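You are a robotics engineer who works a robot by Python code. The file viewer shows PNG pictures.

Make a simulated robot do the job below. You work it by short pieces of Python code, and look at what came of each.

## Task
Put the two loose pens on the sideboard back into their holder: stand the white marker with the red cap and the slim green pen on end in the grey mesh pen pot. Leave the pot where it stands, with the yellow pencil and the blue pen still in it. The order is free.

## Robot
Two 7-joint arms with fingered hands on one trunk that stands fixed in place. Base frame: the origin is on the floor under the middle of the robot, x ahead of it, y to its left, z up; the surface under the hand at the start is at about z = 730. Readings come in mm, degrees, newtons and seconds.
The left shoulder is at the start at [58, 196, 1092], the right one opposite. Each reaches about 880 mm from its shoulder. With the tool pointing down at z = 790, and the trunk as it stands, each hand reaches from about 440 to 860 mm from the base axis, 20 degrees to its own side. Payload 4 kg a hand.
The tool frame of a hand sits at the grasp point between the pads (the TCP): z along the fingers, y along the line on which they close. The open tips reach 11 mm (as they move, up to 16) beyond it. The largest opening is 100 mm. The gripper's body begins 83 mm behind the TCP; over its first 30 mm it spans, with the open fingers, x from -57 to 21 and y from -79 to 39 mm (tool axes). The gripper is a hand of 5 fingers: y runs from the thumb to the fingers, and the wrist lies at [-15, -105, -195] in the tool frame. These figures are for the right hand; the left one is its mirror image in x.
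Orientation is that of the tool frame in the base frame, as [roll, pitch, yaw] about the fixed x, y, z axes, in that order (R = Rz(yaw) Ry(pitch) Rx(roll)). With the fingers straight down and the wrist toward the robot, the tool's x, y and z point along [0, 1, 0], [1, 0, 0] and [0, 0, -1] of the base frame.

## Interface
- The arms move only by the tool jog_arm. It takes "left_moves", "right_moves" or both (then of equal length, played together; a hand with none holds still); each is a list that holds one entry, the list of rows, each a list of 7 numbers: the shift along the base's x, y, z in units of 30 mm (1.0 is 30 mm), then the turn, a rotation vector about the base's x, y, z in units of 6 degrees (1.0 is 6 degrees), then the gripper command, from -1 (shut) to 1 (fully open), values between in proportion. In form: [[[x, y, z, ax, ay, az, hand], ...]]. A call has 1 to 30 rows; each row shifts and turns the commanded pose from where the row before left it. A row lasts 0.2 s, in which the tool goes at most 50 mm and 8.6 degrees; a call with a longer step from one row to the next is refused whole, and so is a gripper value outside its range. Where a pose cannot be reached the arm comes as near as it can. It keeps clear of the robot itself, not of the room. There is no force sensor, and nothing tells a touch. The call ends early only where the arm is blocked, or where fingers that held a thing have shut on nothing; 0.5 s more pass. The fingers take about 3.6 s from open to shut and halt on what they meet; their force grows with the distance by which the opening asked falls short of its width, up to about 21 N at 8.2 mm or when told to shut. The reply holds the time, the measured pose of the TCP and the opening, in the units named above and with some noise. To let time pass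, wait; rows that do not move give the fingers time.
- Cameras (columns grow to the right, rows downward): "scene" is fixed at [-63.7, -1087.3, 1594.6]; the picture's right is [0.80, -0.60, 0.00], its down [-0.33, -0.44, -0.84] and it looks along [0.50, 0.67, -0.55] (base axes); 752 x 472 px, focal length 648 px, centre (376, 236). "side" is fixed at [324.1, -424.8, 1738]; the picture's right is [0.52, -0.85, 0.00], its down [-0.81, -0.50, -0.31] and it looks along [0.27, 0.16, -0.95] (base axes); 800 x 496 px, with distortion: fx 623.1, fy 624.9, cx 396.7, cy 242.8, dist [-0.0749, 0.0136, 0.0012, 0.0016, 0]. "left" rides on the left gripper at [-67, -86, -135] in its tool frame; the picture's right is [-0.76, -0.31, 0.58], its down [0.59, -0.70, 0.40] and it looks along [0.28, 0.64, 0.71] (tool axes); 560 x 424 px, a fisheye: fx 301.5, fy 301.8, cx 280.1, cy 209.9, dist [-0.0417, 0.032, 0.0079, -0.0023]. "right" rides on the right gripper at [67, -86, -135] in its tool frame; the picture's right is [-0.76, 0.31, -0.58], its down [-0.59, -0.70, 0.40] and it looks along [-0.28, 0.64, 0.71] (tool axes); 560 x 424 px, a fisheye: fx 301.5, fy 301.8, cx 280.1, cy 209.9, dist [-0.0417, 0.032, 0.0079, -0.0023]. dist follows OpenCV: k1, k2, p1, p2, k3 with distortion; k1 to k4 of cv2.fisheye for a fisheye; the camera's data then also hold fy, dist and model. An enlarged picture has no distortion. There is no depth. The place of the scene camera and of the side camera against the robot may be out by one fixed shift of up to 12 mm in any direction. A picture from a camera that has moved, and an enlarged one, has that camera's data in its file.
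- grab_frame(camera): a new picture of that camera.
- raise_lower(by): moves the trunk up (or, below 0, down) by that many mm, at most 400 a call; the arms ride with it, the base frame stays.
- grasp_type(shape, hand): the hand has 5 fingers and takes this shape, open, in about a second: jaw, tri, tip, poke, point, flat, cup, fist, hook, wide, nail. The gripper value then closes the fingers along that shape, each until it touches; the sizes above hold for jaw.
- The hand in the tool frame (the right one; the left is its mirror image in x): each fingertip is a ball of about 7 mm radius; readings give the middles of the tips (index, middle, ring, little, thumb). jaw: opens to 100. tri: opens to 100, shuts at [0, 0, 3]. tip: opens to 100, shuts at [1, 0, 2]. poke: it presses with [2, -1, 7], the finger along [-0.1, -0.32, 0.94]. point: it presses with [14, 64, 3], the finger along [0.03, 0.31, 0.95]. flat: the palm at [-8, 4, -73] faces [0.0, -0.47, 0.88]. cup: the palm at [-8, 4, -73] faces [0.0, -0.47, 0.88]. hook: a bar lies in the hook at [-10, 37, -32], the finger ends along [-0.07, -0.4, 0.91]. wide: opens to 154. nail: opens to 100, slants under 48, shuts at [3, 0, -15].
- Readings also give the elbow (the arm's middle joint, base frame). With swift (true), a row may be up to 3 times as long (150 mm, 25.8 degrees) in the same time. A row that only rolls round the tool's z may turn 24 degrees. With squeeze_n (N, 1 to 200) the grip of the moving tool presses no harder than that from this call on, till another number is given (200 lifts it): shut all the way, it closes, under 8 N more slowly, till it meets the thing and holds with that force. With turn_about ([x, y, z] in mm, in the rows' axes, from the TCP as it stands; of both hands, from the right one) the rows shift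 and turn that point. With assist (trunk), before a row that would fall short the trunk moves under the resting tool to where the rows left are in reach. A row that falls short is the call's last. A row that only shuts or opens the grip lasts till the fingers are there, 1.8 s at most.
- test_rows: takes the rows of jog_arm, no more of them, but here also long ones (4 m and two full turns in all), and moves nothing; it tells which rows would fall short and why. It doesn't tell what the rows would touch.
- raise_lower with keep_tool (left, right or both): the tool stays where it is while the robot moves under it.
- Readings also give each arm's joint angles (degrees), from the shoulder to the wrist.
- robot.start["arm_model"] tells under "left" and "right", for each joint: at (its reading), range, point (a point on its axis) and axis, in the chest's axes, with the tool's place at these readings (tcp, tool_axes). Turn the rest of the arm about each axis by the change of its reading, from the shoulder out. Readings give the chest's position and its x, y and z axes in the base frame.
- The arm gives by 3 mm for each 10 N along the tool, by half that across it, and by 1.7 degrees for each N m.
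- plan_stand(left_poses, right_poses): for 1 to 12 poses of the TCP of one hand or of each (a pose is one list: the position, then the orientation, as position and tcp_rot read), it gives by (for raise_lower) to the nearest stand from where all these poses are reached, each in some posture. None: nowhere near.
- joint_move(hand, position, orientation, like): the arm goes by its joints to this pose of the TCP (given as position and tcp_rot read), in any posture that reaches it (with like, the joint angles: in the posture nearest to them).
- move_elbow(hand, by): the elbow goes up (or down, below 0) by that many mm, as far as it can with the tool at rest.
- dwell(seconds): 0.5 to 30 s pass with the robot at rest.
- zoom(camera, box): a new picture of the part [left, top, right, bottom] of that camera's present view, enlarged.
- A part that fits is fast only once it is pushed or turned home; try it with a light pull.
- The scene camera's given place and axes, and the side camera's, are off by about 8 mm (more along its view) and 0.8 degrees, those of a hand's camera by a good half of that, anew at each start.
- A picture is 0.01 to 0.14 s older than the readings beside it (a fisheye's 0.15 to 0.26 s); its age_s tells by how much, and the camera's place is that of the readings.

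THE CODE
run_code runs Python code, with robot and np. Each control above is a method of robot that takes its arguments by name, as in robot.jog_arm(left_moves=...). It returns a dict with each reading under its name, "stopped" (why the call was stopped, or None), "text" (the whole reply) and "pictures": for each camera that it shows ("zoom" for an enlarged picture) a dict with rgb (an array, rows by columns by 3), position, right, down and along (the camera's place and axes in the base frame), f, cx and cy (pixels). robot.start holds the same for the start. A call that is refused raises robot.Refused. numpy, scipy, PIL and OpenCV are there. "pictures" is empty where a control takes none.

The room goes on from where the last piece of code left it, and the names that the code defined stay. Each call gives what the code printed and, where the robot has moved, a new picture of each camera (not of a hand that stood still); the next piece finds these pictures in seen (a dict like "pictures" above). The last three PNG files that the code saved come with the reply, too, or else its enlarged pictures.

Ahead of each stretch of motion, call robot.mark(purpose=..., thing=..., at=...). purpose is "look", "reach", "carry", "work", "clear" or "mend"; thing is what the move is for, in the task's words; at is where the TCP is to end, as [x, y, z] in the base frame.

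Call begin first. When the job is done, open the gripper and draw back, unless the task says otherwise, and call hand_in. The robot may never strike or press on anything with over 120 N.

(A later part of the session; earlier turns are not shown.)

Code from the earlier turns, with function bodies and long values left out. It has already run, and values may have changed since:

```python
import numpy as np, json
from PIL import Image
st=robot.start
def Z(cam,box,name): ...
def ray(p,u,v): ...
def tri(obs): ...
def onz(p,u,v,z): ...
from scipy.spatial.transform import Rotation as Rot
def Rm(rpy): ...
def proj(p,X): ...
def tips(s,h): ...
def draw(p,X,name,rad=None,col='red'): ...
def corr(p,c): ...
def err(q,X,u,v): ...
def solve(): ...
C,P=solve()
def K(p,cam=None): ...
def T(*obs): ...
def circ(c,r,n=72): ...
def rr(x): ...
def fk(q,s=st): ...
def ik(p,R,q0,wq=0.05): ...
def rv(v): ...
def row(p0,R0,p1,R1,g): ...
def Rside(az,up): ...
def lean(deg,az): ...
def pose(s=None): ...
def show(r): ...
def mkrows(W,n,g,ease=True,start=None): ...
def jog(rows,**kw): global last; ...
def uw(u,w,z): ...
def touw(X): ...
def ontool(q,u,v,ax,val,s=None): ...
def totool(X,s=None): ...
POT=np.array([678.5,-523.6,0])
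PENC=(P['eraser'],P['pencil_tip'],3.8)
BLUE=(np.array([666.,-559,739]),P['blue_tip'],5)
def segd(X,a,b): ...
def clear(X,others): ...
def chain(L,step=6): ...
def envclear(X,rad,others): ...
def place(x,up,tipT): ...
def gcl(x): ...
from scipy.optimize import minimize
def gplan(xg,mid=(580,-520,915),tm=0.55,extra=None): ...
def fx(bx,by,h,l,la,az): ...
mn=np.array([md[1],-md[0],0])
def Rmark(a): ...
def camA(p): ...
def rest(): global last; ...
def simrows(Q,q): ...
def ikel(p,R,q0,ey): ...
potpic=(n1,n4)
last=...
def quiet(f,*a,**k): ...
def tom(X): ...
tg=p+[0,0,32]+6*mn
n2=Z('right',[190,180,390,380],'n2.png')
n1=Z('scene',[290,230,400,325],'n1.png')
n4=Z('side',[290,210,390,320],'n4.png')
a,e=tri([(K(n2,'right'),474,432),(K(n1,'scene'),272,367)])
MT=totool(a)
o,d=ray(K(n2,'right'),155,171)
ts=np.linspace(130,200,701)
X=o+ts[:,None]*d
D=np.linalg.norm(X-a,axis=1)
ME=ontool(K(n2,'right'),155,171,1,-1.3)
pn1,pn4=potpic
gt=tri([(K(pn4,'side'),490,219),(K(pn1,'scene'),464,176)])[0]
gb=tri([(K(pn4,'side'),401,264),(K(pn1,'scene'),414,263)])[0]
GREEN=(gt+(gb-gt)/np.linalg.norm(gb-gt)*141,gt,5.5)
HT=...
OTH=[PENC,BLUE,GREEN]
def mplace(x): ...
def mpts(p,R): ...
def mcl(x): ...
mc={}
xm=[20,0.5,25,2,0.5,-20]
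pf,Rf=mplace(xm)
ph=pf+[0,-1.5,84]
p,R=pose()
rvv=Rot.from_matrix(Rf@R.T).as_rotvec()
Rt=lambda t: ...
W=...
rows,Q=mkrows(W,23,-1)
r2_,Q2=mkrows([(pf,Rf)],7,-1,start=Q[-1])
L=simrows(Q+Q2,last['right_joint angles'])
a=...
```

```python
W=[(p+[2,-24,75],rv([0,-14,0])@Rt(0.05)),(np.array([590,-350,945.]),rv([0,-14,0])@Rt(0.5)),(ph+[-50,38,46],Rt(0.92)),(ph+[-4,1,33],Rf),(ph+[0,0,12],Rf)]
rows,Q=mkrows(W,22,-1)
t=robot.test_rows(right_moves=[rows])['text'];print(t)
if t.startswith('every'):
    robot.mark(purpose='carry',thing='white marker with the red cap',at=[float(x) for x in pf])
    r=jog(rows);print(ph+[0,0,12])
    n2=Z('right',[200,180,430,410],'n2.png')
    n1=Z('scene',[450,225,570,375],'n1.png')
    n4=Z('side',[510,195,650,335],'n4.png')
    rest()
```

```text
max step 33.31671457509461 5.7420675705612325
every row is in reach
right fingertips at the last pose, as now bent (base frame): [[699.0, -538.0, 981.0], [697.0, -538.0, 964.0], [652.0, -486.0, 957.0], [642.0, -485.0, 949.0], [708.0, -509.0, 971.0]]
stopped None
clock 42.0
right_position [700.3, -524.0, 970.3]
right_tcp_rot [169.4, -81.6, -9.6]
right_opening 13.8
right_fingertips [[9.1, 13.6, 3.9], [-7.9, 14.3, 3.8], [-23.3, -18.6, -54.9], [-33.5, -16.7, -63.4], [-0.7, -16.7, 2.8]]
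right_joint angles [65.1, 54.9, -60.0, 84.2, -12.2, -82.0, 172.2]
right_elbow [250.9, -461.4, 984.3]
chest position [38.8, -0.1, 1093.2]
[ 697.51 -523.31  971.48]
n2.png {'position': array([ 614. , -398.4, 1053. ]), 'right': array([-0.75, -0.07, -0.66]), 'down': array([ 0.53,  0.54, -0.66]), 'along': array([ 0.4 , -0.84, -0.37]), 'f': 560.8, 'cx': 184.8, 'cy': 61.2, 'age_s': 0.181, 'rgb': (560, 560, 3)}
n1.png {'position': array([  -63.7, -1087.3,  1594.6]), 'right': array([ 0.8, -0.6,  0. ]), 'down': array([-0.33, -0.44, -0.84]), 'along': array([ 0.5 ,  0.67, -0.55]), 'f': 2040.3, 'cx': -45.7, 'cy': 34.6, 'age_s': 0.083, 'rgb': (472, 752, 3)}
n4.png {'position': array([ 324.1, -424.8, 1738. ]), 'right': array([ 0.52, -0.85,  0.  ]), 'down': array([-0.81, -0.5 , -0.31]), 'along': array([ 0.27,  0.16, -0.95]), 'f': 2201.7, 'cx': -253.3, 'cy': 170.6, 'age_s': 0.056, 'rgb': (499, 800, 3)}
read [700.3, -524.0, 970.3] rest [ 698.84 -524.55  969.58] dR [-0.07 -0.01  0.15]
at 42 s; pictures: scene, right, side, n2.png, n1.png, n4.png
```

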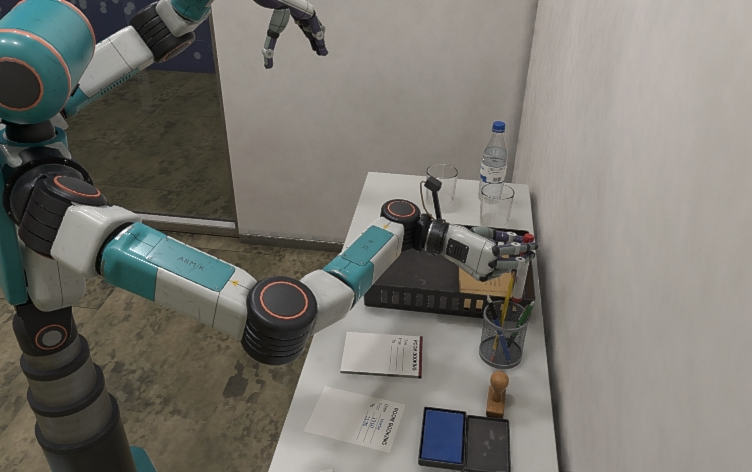

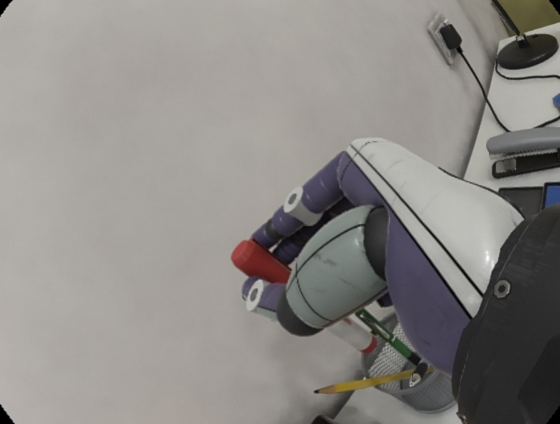

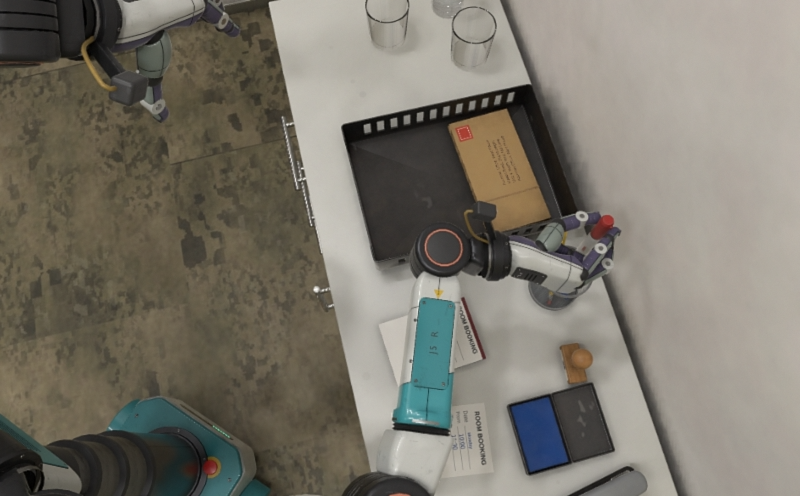

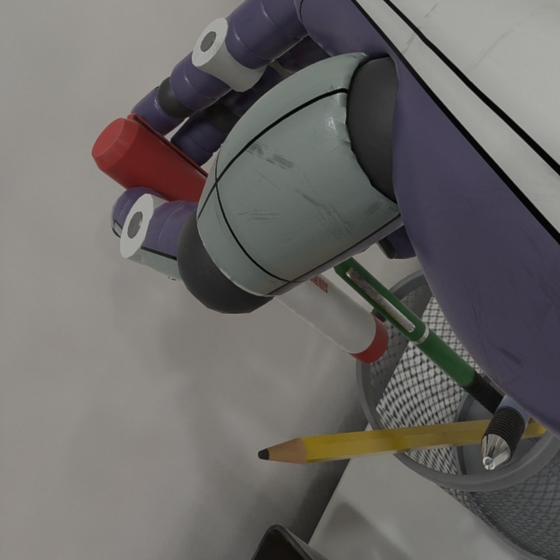

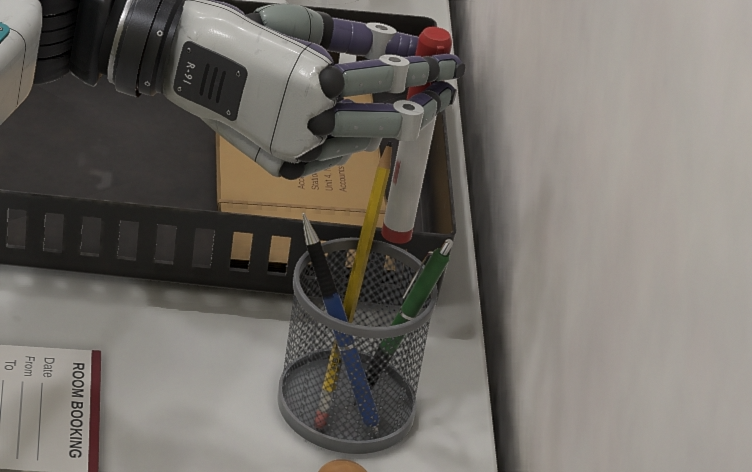

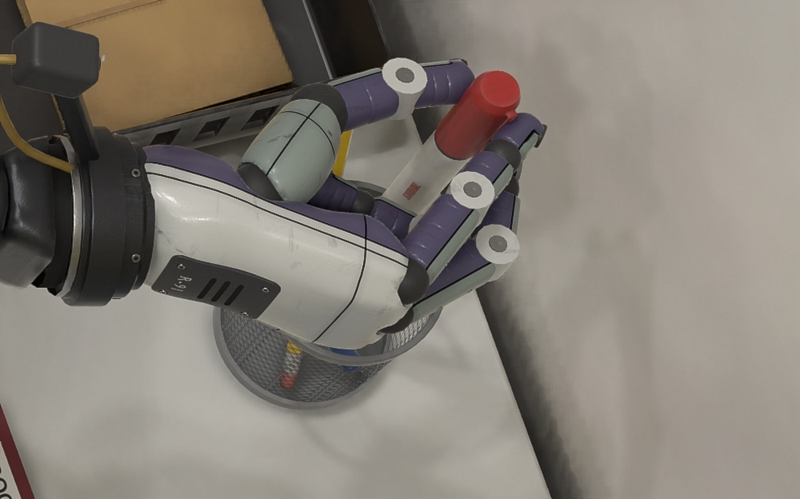

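```python
qr,qs_,qd=K(n2,'right'),K(n1,'scene'),K(n4,'side')
a,e=tri([(qr,371,345),(qs_,396,236)]);print('bottom',a-POT,totool(a),e)
b,e=tri([(qr,109,137),(qs_,435,35),(qd,500,88)]);print('top',b-POT,totool(b),e,np.linalg.norm(a-b))
print('pencil',tri([(qr,258,455),(qs_,390,143)]),P['pencil_tip'],'blue',tri([(qr,486,462),(qs_,303,214)]),P['blue_tip'])
print('midPIP',totool(tri([(qd,497,244),(qs_,408,107)])[0]),'idxPIP',totool(tri([(qd,472,189),(qs_,393,60),(qr,208,42)])[0]),'thumbIP',totool(tri([(qd,404,75),(qs_,381,27),(qr,135,225)])[0]))
MT=totool(a);ME=totool(b)
for h in(14,18,22,26):
  for az in(-22,-14,-6):
    full=lambda y:[y[0],y[1],h,y[2],y[3],az]
    S=minimize(lambda y:-y[4],[18,0,3,0,0],method='SLSQP',bounds=[(-28,28),(-28,28),(-25,25),(-25,25),(-20,20)],constraints={'type':'ineq','fun':lambda y:np.concatenate(mcl(full(y)))-y[4]})
    mc[h,az]=full(S.x);p_,R_=mplace(mc[h,az]);c=envclear(p_+HT[:,:3]@R_.T,HT[:,3],OTH)
    print(h,az,S.x.round(1),c.min(1)[:4].round(),mcl(full(S.x))[1].round(),[HT[i].round().tolist() for i in c.argmin(1)[[0,3]]])
```

```text
bottom [ 19.79  -0.12 851.73] [-116.69   -3.88   16.05] [0.8, 0.8]
top [ 26.44   0.36 988.75] [19.82 -2.77  2.48] [0.8, 0.5, 1.1] 137.18440178782893
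pencil (array([ 732.41, -483.15,  879.86]), [0.0, 0.0]) [ 731.94 -483.4   881.47] blue (array([ 669.67, -477.67,  852.  ]), [0.3, 0.3]) [ 670.83 -477.21  851.99]
midPIP [  0.9   37.87 -31.24] idxPIP [ 17.85  18.33 -34.48] thumbIP [  8.88 -29.71 -14.54]
14 -22 [ 6.5  6.2 10.1 -1.7  0.2] [0. 0. 4. 0.] [ 8.  0. 10.  0.] [[-41.0, 3.0, -45.0, 11.0], [-9.0, 22.0, 4.0, 8.0]]
14 -14 [ 8.1  5.5  9.2 -0.3  0.2] [0. 0. 7. 0.] [ 7.  0. 11.  0.] [[-41.0, 6.0, -51.0, 11.0], [-9.0, 26.0, -1.0, 8.0]]
14 -6 [10.2  4.1  8.7  2.3  0. ] [0. 0. 5. 0.] [ 5.  0. 13.  0.] [[-41.0, 6.0, -51.0, 11.0], [-9.0, 29.0, -7.0, 8.0]]
18 -22 [12.5  4.5  7.  -0.4  2.1] [2. 2. 4. 2.] [ 7.  2. 14.  2.] [[-41.0, 3.0, -45.0, 11.0], [-9.0, 22.0, 4.0, 8.0]]
18 -14 [13.5  3.5  6.6  1.2  1.9] [2. 2. 8. 2.] [ 6.  2. 14.  2.] [[-41.0, 6.0, -51.0, 11.0], [-9.0, 26.0, -1.0, 8.0]]
18 -6 [15.7  1.   6.   4.4  1.9] [2. 2. 6. 2.] [ 4.  2. 16.  2.] [[-41.0, 6.0, -51.0, 11.0], [-9.0, 29.0, -7.0, 8.0]]
22 -22 [17.1  2.2  4.7  1.1  3.8] [4. 4. 4. 4.] [ 6.  4. 16.  4.] [[-41.0, 6.0, -51.0, 11.0], [-9.0, 22.0, 4.0, 8.0]]
22 -14 [18.1  0.8  4.3  3.   3.7] [4. 4. 9. 4.] [ 5.  4. 17.  4.] [[-41.0, 6.0, -51.0, 11.0], [-9.0, 26.0, -1.0, 8.0]]
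22 -6 [19.9 -2.3  3.6  6.3  3.7] [4. 4. 7. 4.] [ 4.  4. 18.  4.] [[-41.0, 6.0, -51.0, 11.0], [-9.0, 29.0, -7.0, 8.0]]
26 -22 [20.5  0.1  2.3  2.2  5.3] [5. 7. 5. 5.] [ 5.  5. 18.  5.] [[-41.0, 6.0, -51.0, 11.0], [-9.0, 22.0, 4.0, 8.0]]
26 -14 [21.2 -1.3  1.9  3.9  5.1] [ 5.  7. 10.  5.] [ 5.  5. 19.  5.] [[-41.0, 6.0, -51.0, 11.0], [-9.0, 22.0, 4.0, 8.0]]
26 -6 [22.1 -3.6  1.2  6.5  4.9] [5. 9. 8. 5.] [ 5.  5. 19.  5.] [[-41.0, 6.0, -51.0, 11.0], [-9.0, 26.0, -1.0, 8.0]]
at 42 s; pictures: none, as the robot has not moved
```

```python
xm=[19,0.8,25,3.4,1.6,-19];print(mcl(xm))
pf,Rf=mplace(xm)
rows,Q=mkrows([(pf,Rf)],10,-1)
print(np.min([envclear(mpts(a,A),8.8,OTH).min(1) for a,A in Q],0))
t=robot.test_rows(right_moves=[rows])['text'];print(t)
if t.startswith('every'):
    robot.mark(purpose='carry',thing='white marker with the red cap',at=[float(x) for x in pf])
    r=jog(rows);print(pf)
    n2=Z('right',[200,180,430,410],'n2.png')
    n1=Z('scene',[450,255,570,380],'n1.png')
    n4=Z('side',[510,205,650,335],'n4.png')
    rest()
```

```text
(array([ 5.74,  6.76,  7.74,  3.51, 81.55, 55.49, 57.88, 99.93]), array([ 5.49,  4.94, 17.3 ,  4.43]))
max step 11.603985441457723 0.22678814000755132
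[  5.49   4.94  15.87   4.43 113.98  62.74  65.25  19.2 ]
every row is in reach
right fingertips at the last pose, as now bent (base frame): [[700.0, -534.0, 888.0], [698.0, -534.0, 872.0], [651.0, -483.0, 864.0], [642.0, -483.0, 855.0], [708.0, -504.0, 878.0]]
stopped None
clock 45.2
right_position [700.0, -517.6, 880.3]
right_tcp_rot [161.3, -81.2, -0.5]
right_opening 14.0
right_fingertips [[7.3, 13.6, 3.0], [-9.3, 13.7, 2.5], [-23.3, -18.6, -54.9], [-33.5, -16.7, -63.4], [-0.7, -16.7, 2.8]]
right_joint angles [47.4, 45.2, -42.4, 76.9, -28.5, -74.1, 172.3]
right_elbow [239.2, -425.0, 910.3]
chest position [38.6, -0.1, 1093.7]
[ 699.35 -520.84  876.82]
n2.png {'position': array([ 611. , -392.6,  961. ]), 'right': array([-0.75, -0.1 , -0.65]), 'down': array([ 0.51,  0.53, -0.67]), 'along': array([ 0.41, -0.84, -0.35]), 'f': 560.8, 'cx': 184.8, 'cy': 61.2, 'age_s': 0.16, 'rgb': (560, 560, 3)}
n1.png {'position': array([  -63.7, -1087.3,  1594.6]), 'right': array([ 0.8, -0.6,  0. ]), 'down': array([-0.33, -0.44, -0.84]), 'along': array([ 0.5 ,  0.67, -0.55]), 'f': 2448.4, 'cx': -130.0, 'cy': -71.7, 'age_s': 0.095, 'rgb': (472, 752, 3)}
n4.png {'position': array([ 324.1, -424.8, 1738. ]), 'right': array([ 0.52, -0.85,  0.  ]), 'down': array([-0.81, -0.5 , -0.31]), 'along': array([ 0.27,  0.16, -0.95]), 'f': 2370.0, 'cx': -303.3, 'cy': 145.5, 'age_s': 0.068, 'rgb': (499, 800, 3)}
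read [700.0, -517.6, 880.3] rest [ 697.49 -518.88  879.49] dR [-0.02 -0.14  0.05]
at 45 s; pictures: scene, right, side, n2.png, n1.png, n4.png
```

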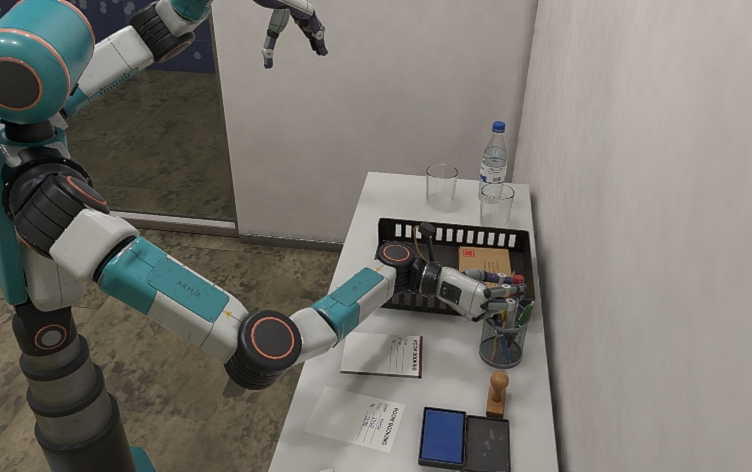

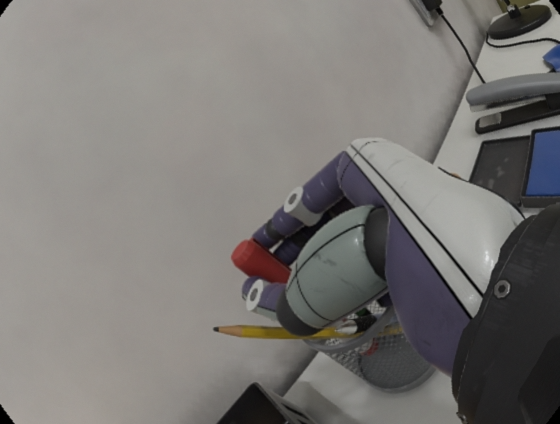

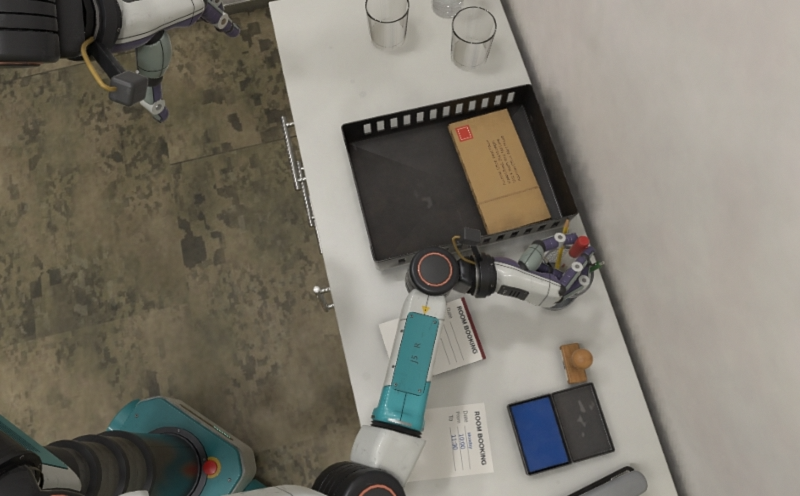

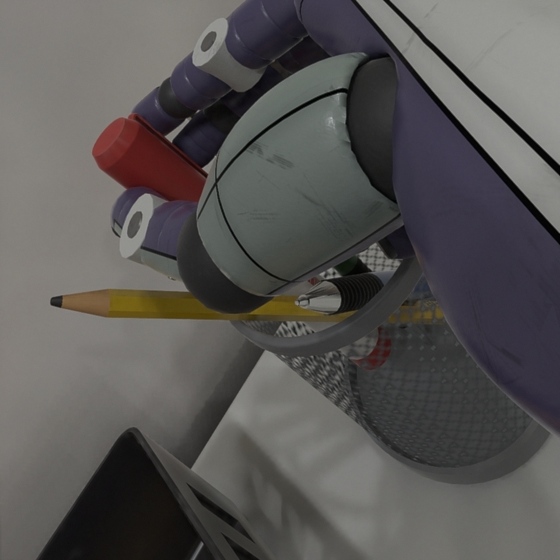

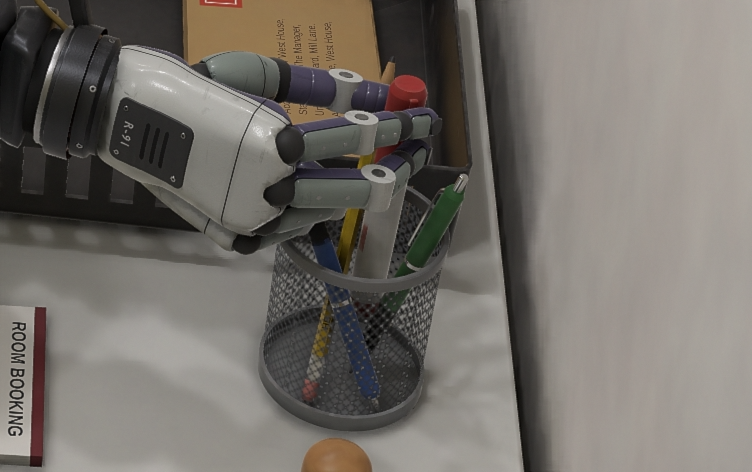

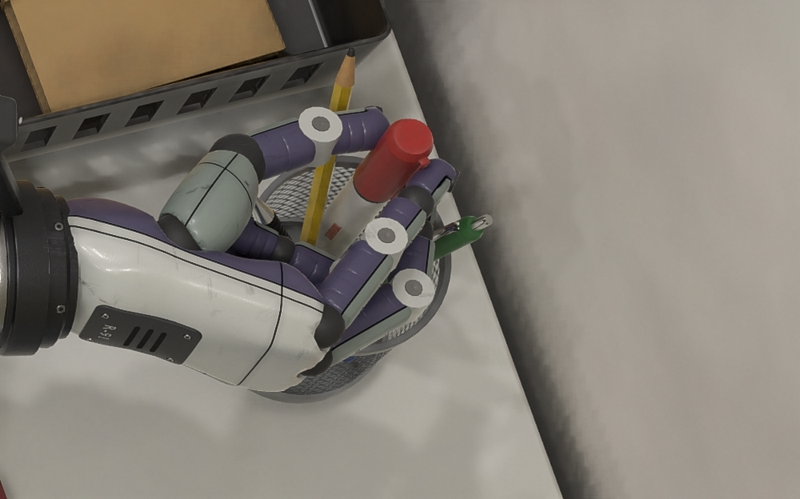

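```python
qr,qs_,qd=K(n2,'right'),K(n1,'scene'),K(n4,'side')
b,e=tri([(qr,110,136),(qs_,408,85),(qd,412,137)]);p,R=pose();print('top',b-POT,totool(b),e,'true tcp offset',b-(p+R@ME))
pt=b-R@ME
relax=np.array(chain([(-27,24,-72,10),(-26,22,-31,9),(-25,-2,-31,7.5),(-22.9,-16.3,-40.6,7)])+chain([(-43,16,-75,9),(-41,10,-42,9),(-37,-4,-42,7),(-33,-16,-48.6,7)])+[(0,-22,3,8.5),(0,-35,-16,12),(-9,20,4,7.5),(-9,30,-10,7.5)])
for dp in([0,0,0],[-2,0,0],[-3,1,0],[0,0,3]):
    c=envclear(pt+dp+relax[:,:3]@R.T,relax[:,3],OTH);print(dp,c.min(1)[:4],[relax[i].round().tolist() for i in c.argmin(1)[:4]],envclear(mpts(pt+dp,R),8.8,OTH).min(1)[:4])
print((np.array([BLUE[1],BLUE[1]+(BLUE[0]-BLUE[1])*0.2])-pt)@R)
```

```text
top [ 24.62   6.09 898.07] [19.21 -2.23  2.17] [0.4, 0.6, 0.8] true tcp offset [-0.56 -0.41 -0.52]
[0, 0, 0] [ 9.37 10.28  7.09  7.74] [[-41.0, 11.0, -49.0, 9.0], [0.0, -22.0, 3.0, 8.0], [-23.0, -16.0, -41.0, 7.0], [-9.0, 20.0, 4.0, 8.0]] [ 7.53  2.3  15.21  4.4 ]
[-2, 0, 0] [ 9.32 11.68  8.21  8.48] [[-41.0, 11.0, -49.0, 9.0], [0.0, -22.0, 3.0, 8.0], [-23.0, -16.0, -41.0, 7.0], [-9.0, 20.0, 4.0, 8.0]] [ 9.48  1.3  13.21  3.07]
[-3, 1, 0] [ 9.33 11.99  8.2   9.77] [[-41.0, 10.0, -42.0, 9.0], [0.0, -22.0, 3.0, 8.0], [-23.0, -16.0, -41.0, 7.0], [-9.0, 20.0, 4.0, 8.0]] [10.19 -0.08 12.22  3.26]
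[0, 0, 3] [12.36 11.94  8.74  8.52] [[-41.0, 11.0, -49.0, 9.0], [0.0, -22.0, 3.0, 8.0], [-23.0, -16.0, -41.0, 7.0], [-9.0, 20.0, 4.0, 8.0]] [ 7.71  2.28 15.04  4.57]
[[-30.64 -32.6  -34.33]
 [-53.11 -17.93 -26.64]]
at 45 s; pictures: none, as the robot has not moved
```

```python
robot.mark(purpose='clear',thing='white marker with the red cap',at=[float(x) for x in p])
r=jog([[0,0,0,0,0,0,-0.44],[0,0,0,0,0,0,-0.44]])
n2=Z('right',[200,180,450,420],'n2.png')
n1=Z('scene',[450,255,570,380],'n1.png')
n4=Z('side',[510,205,650,335],'n4.png')
rest()
```

```text
stopped None
clock 47.8
right_position [701.0, -517.7, 878.8]
right_tcp_rot [160.7, -81.2, 0.0]
right_opening 26.2
right_fingertips [[9.0, 22.2, 4.6], [-8.4, 21.1, 4.6], [-23.3, -16.7, -41.0], [-33.6, -16.2, -49.4], [0.4, -23.4, 3.8]]
right_joint angles [47.3, 45.0, -42.2, 76.8, -28.7, -74.0, 172.3]
right_elbow [241.7, -425.1, 911.3]
chest position [39.0, -0.1, 1093.7]
n2.png {'position': array([ 612.5, -390.7,  960.2]), 'right': array([-0.75, -0.1 , -0.65]), 'down': array([ 0.51,  0.53, -0.67]), 'along': array([ 0.41, -0.84, -0.35]), 'f': 493.5, 'cx': 165.2, 'cy': 64.0, 'age_s': 0.16, 'rgb': (560, 560, 3)}
n1.png {'position': array([  -63.7, -1087.3,  1594.6]), 'right': array([ 0.8, -0.6,  0. ]), 'down': array([-0.33, -0.44, -0.84]), 'along': array([ 0.5 ,  0.67, -0.55]), 'f': 2448.4, 'cx': -130.0, 'cy': -71.7, 'age_s': 0.096, 'rgb': (472, 752, 3)}
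n4.png {'position': array([ 324.1, -424.8, 1738. ]), 'right': array([ 0.52, -0.85,  0.  ]), 'down': array([-0.81, -0.5 , -0.31]), 'along': array([ 0.27,  0.16, -0.95]), 'f': 2370.0, 'cx': -303.3, 'cy': 145.5, 'age_s': 0.069, 'rgb': (499, 800, 3)}
read [701.0, -517.7, 878.8] rest [ 698.74 -517.09  878.81] dR [ 0.04 -0.11  0.1 ]
at 48 s; pictures: scene, right, side, n2.png, n1.png, n4.png
```

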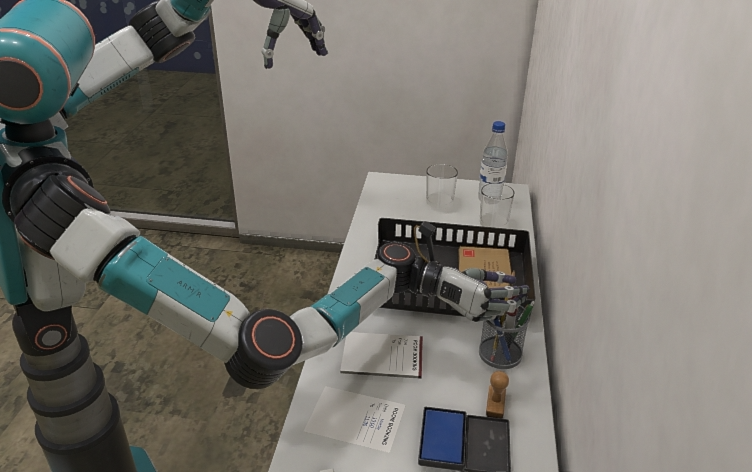

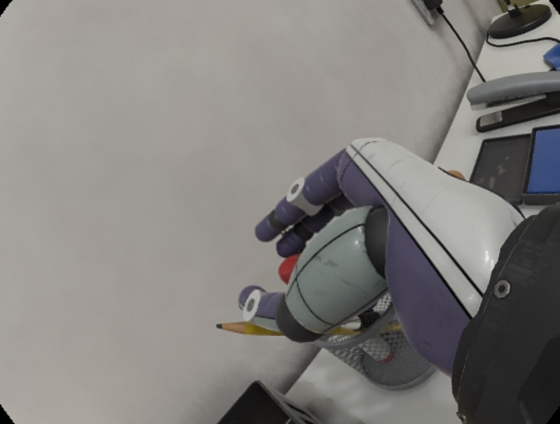

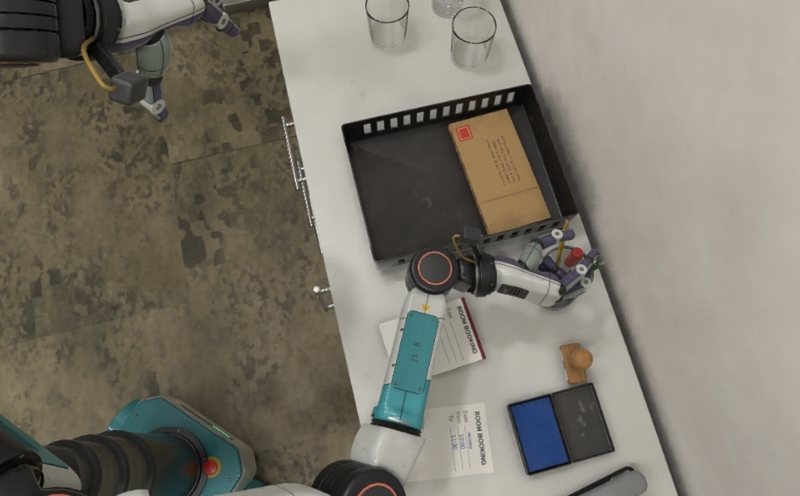

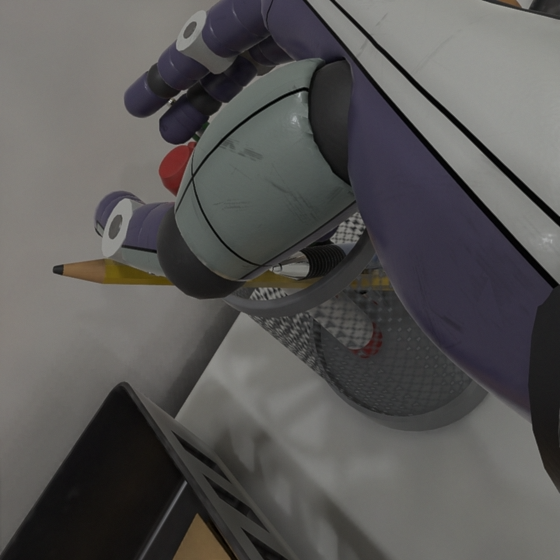

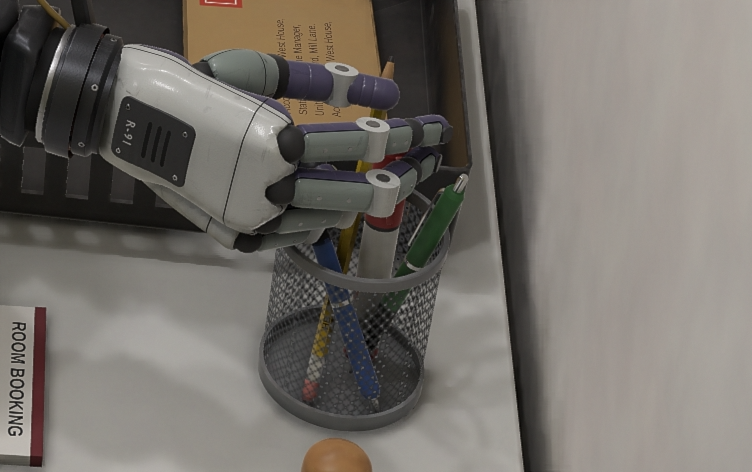

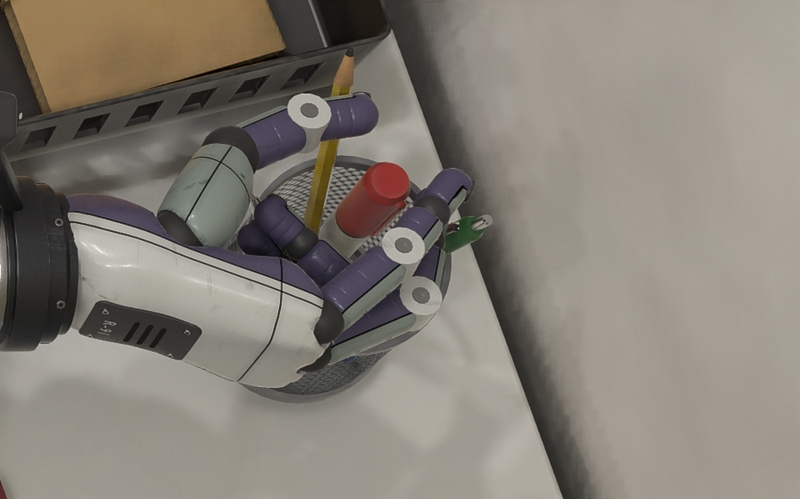

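```python
p,R=pose()
MK=(POT+[19,2,736],POT+[20,2,870],9.5)
pe=np.array([560,-455,985.])
W=[(p+[-2,0,50],R),(p+[-30,12,88],R),(pe,R)]
rows,Q=mkrows(W,16,[-0.44]*5+[1]*11)
HH=np.r_[HT,relax]
print([envclear(a+HH[:,:3]@A.T,HH[:,3],OTH+[MK]).min(1)[:5].round().tolist() for a,A in Q[:9]])
t=robot.test_rows(right_moves=[rows])['text'];print(t)
if t.startswith('every'):
    robot.mark(purpose='clear',thing='white marker with the red cap',at=[float(x) for x in pe])
    r=jog(rows)
    n1=Z('scene',[460,260,555,378],'n1.png')
    n4=Z('side',[515,212,620,318],'n4.png')
    rest()
```

```text
max step 17.986254245681874 0.0
[[7.0, 7.0, 5.0, 8.0, -7.0], [13.0, 10.0, 8.0, 9.0, -5.0], [24.0, 16.0, 14.0, 14.0, 3.0], [39.0, 26.0, 25.0, 26.0, 17.0], [53.0, 39.0, 37.0, 38.0, 32.0], [67.0, 53.0, 50.0, 53.0, 45.0], [82.0, 69.0, 65.0, 69.0, 61.0], [94.0, 84.0, 78.0, 84.0, 74.0], [101.0, 93.0, 87.0, 94.0, 82.0]]
every row is in reach
right fingertips at the last pose, as now bent (base frame): [[559.0, -479.0, 995.0], [556.0, -478.0, 977.0], [525.0, -428.0, 968.0], [515.0, -426.0, 959.0], [571.0, -437.0, 984.0]]
stopped None
clock 51.6
right_position [561.2, -457.6, 984.6]
right_tcp_rot [161.3, -81.2, -0.5]
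right_opening 97.9
right_fingertips [[9.0, 55.1, 0.1], [-9.5, 57.2, 4.6], [-23.3, -16.7, -41.0], [-33.6, -16.2, -49.4], [-0.2, -56.4, 2.8]]
right_joint angles [24.7, 47.7, -14.8, 121.0, -29.6, -94.1, 148.0]
right_elbow [155.2, -442.6, 876.0]
chest position [38.9, 0.0, 1094.0]
n1.png {'position': array([  -63.7, -1087.3,  1594.6]), 'right': array([ 0.8, -0.6,  0. ]), 'down': array([-0.33, -0.44, -0.84]), 'along': array([ 0.5 ,  0.67, -0.55]), 'f': 2593.6, 'cx': -150.0, 'cy': -96.0, 'age_s': 0.053, 'rgb': (472, 752, 3)}
n4.png {'position': array([ 324.1, -424.8, 1738. ]), 'right': array([ 0.52, -0.85,  0.  ]), 'down': array([-0.81, -0.5 , -0.31]), 'along': array([ 0.27,  0.16, -0.95]), 'f': 2918.6, 'cx': -405.1, 'cy': 145.3, 'age_s': 0.093, 'rgb': (499, 800, 3)}
read [561.2, -457.6, 984.6] rest [ 559.13 -459.    983.24] dR [ 0.14 -0.01  0.02]
at 52 s; pictures: scene, right, side, n1.png, n4.png
```

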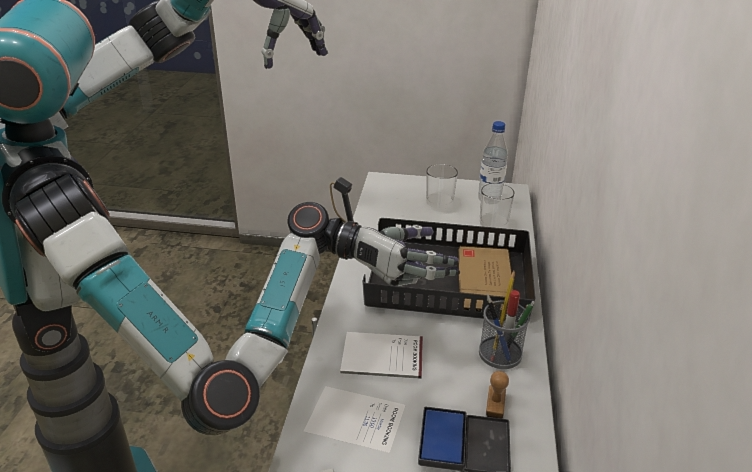

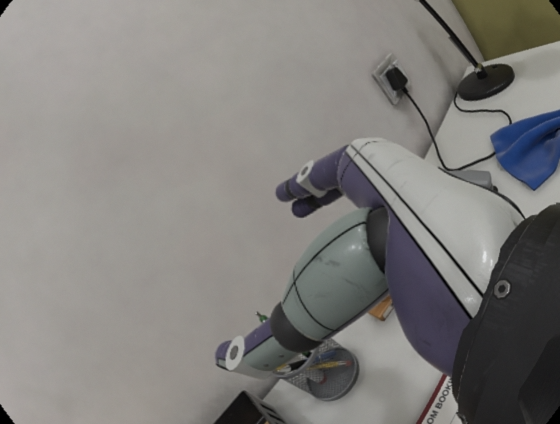

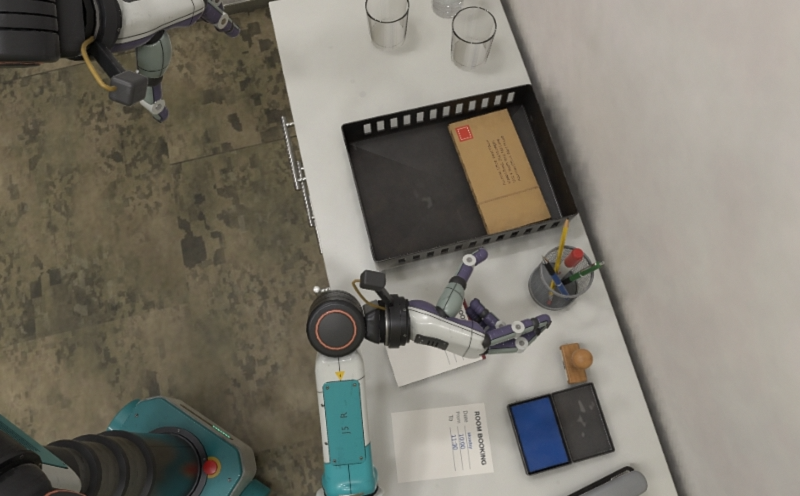

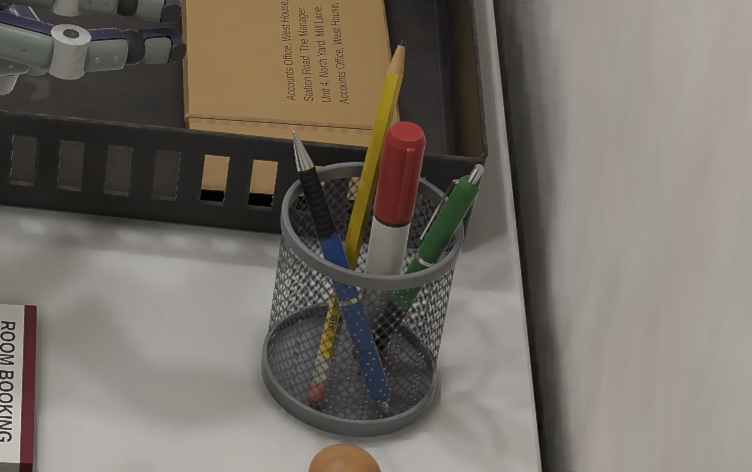

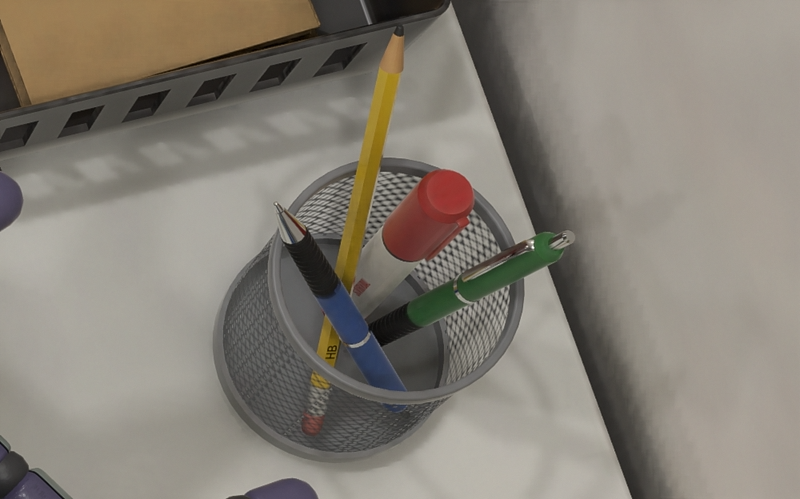

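```python
qs_,qd=K(n1,'scene'),K(n4,'side')
print('marker top',tri([(qs_,407,130),(qd,449,191)])[0]-POT,'green top',tri([(qs_,480,166),(qd,572,235)])[0]-POT)
print('pencil shift',tri([(qs_,405,40),(qd,401,27)])[0]-P['pencil_tip'],'blue shift',tri([(qs_,294,131),(qd,276,203)])[0]-P['blue_tip'])
draw(qd,circ([*POT[:2],824.7],39.6,24),'fin1.png')
A=st['pictures']['side']['rgb'].astype(float);B=seen['side']['rgb'].astype(float)
Image.fromarray(((A+B)/2).astype(np.uint8)).save('fin2.png')
```

```text
marker top [ 17.28   2.44 869.18] green top [ 22.65 -36.15 871.51]
pencil shift [ 0.2  -0.09 -0.4 ] blue shift [ 0.1  -0.08 -0.05]
at 52 s; pictures: fin1.png, fin2.png
```

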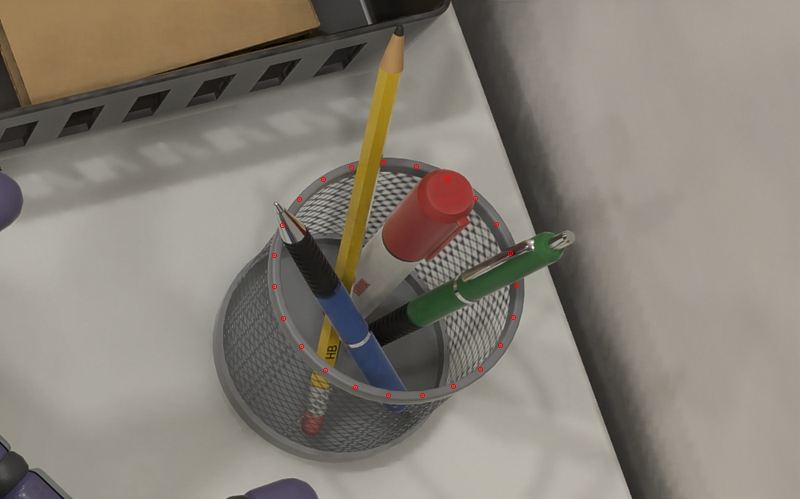

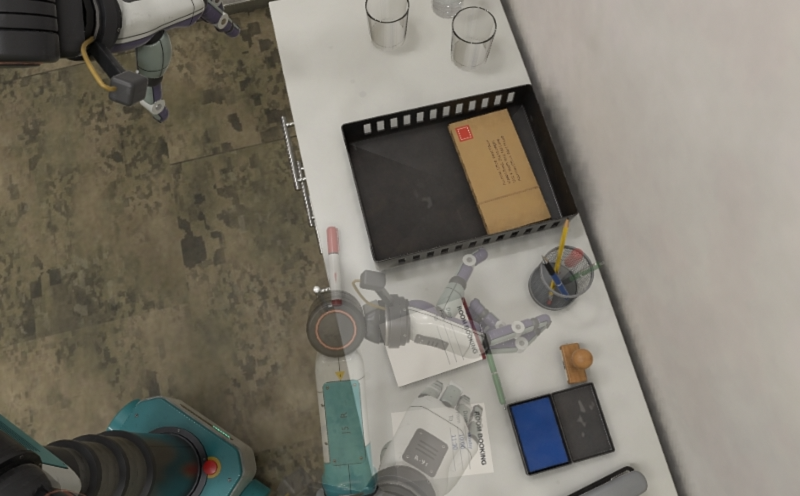

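Request:
hand_in()

```text
Handed in.
```

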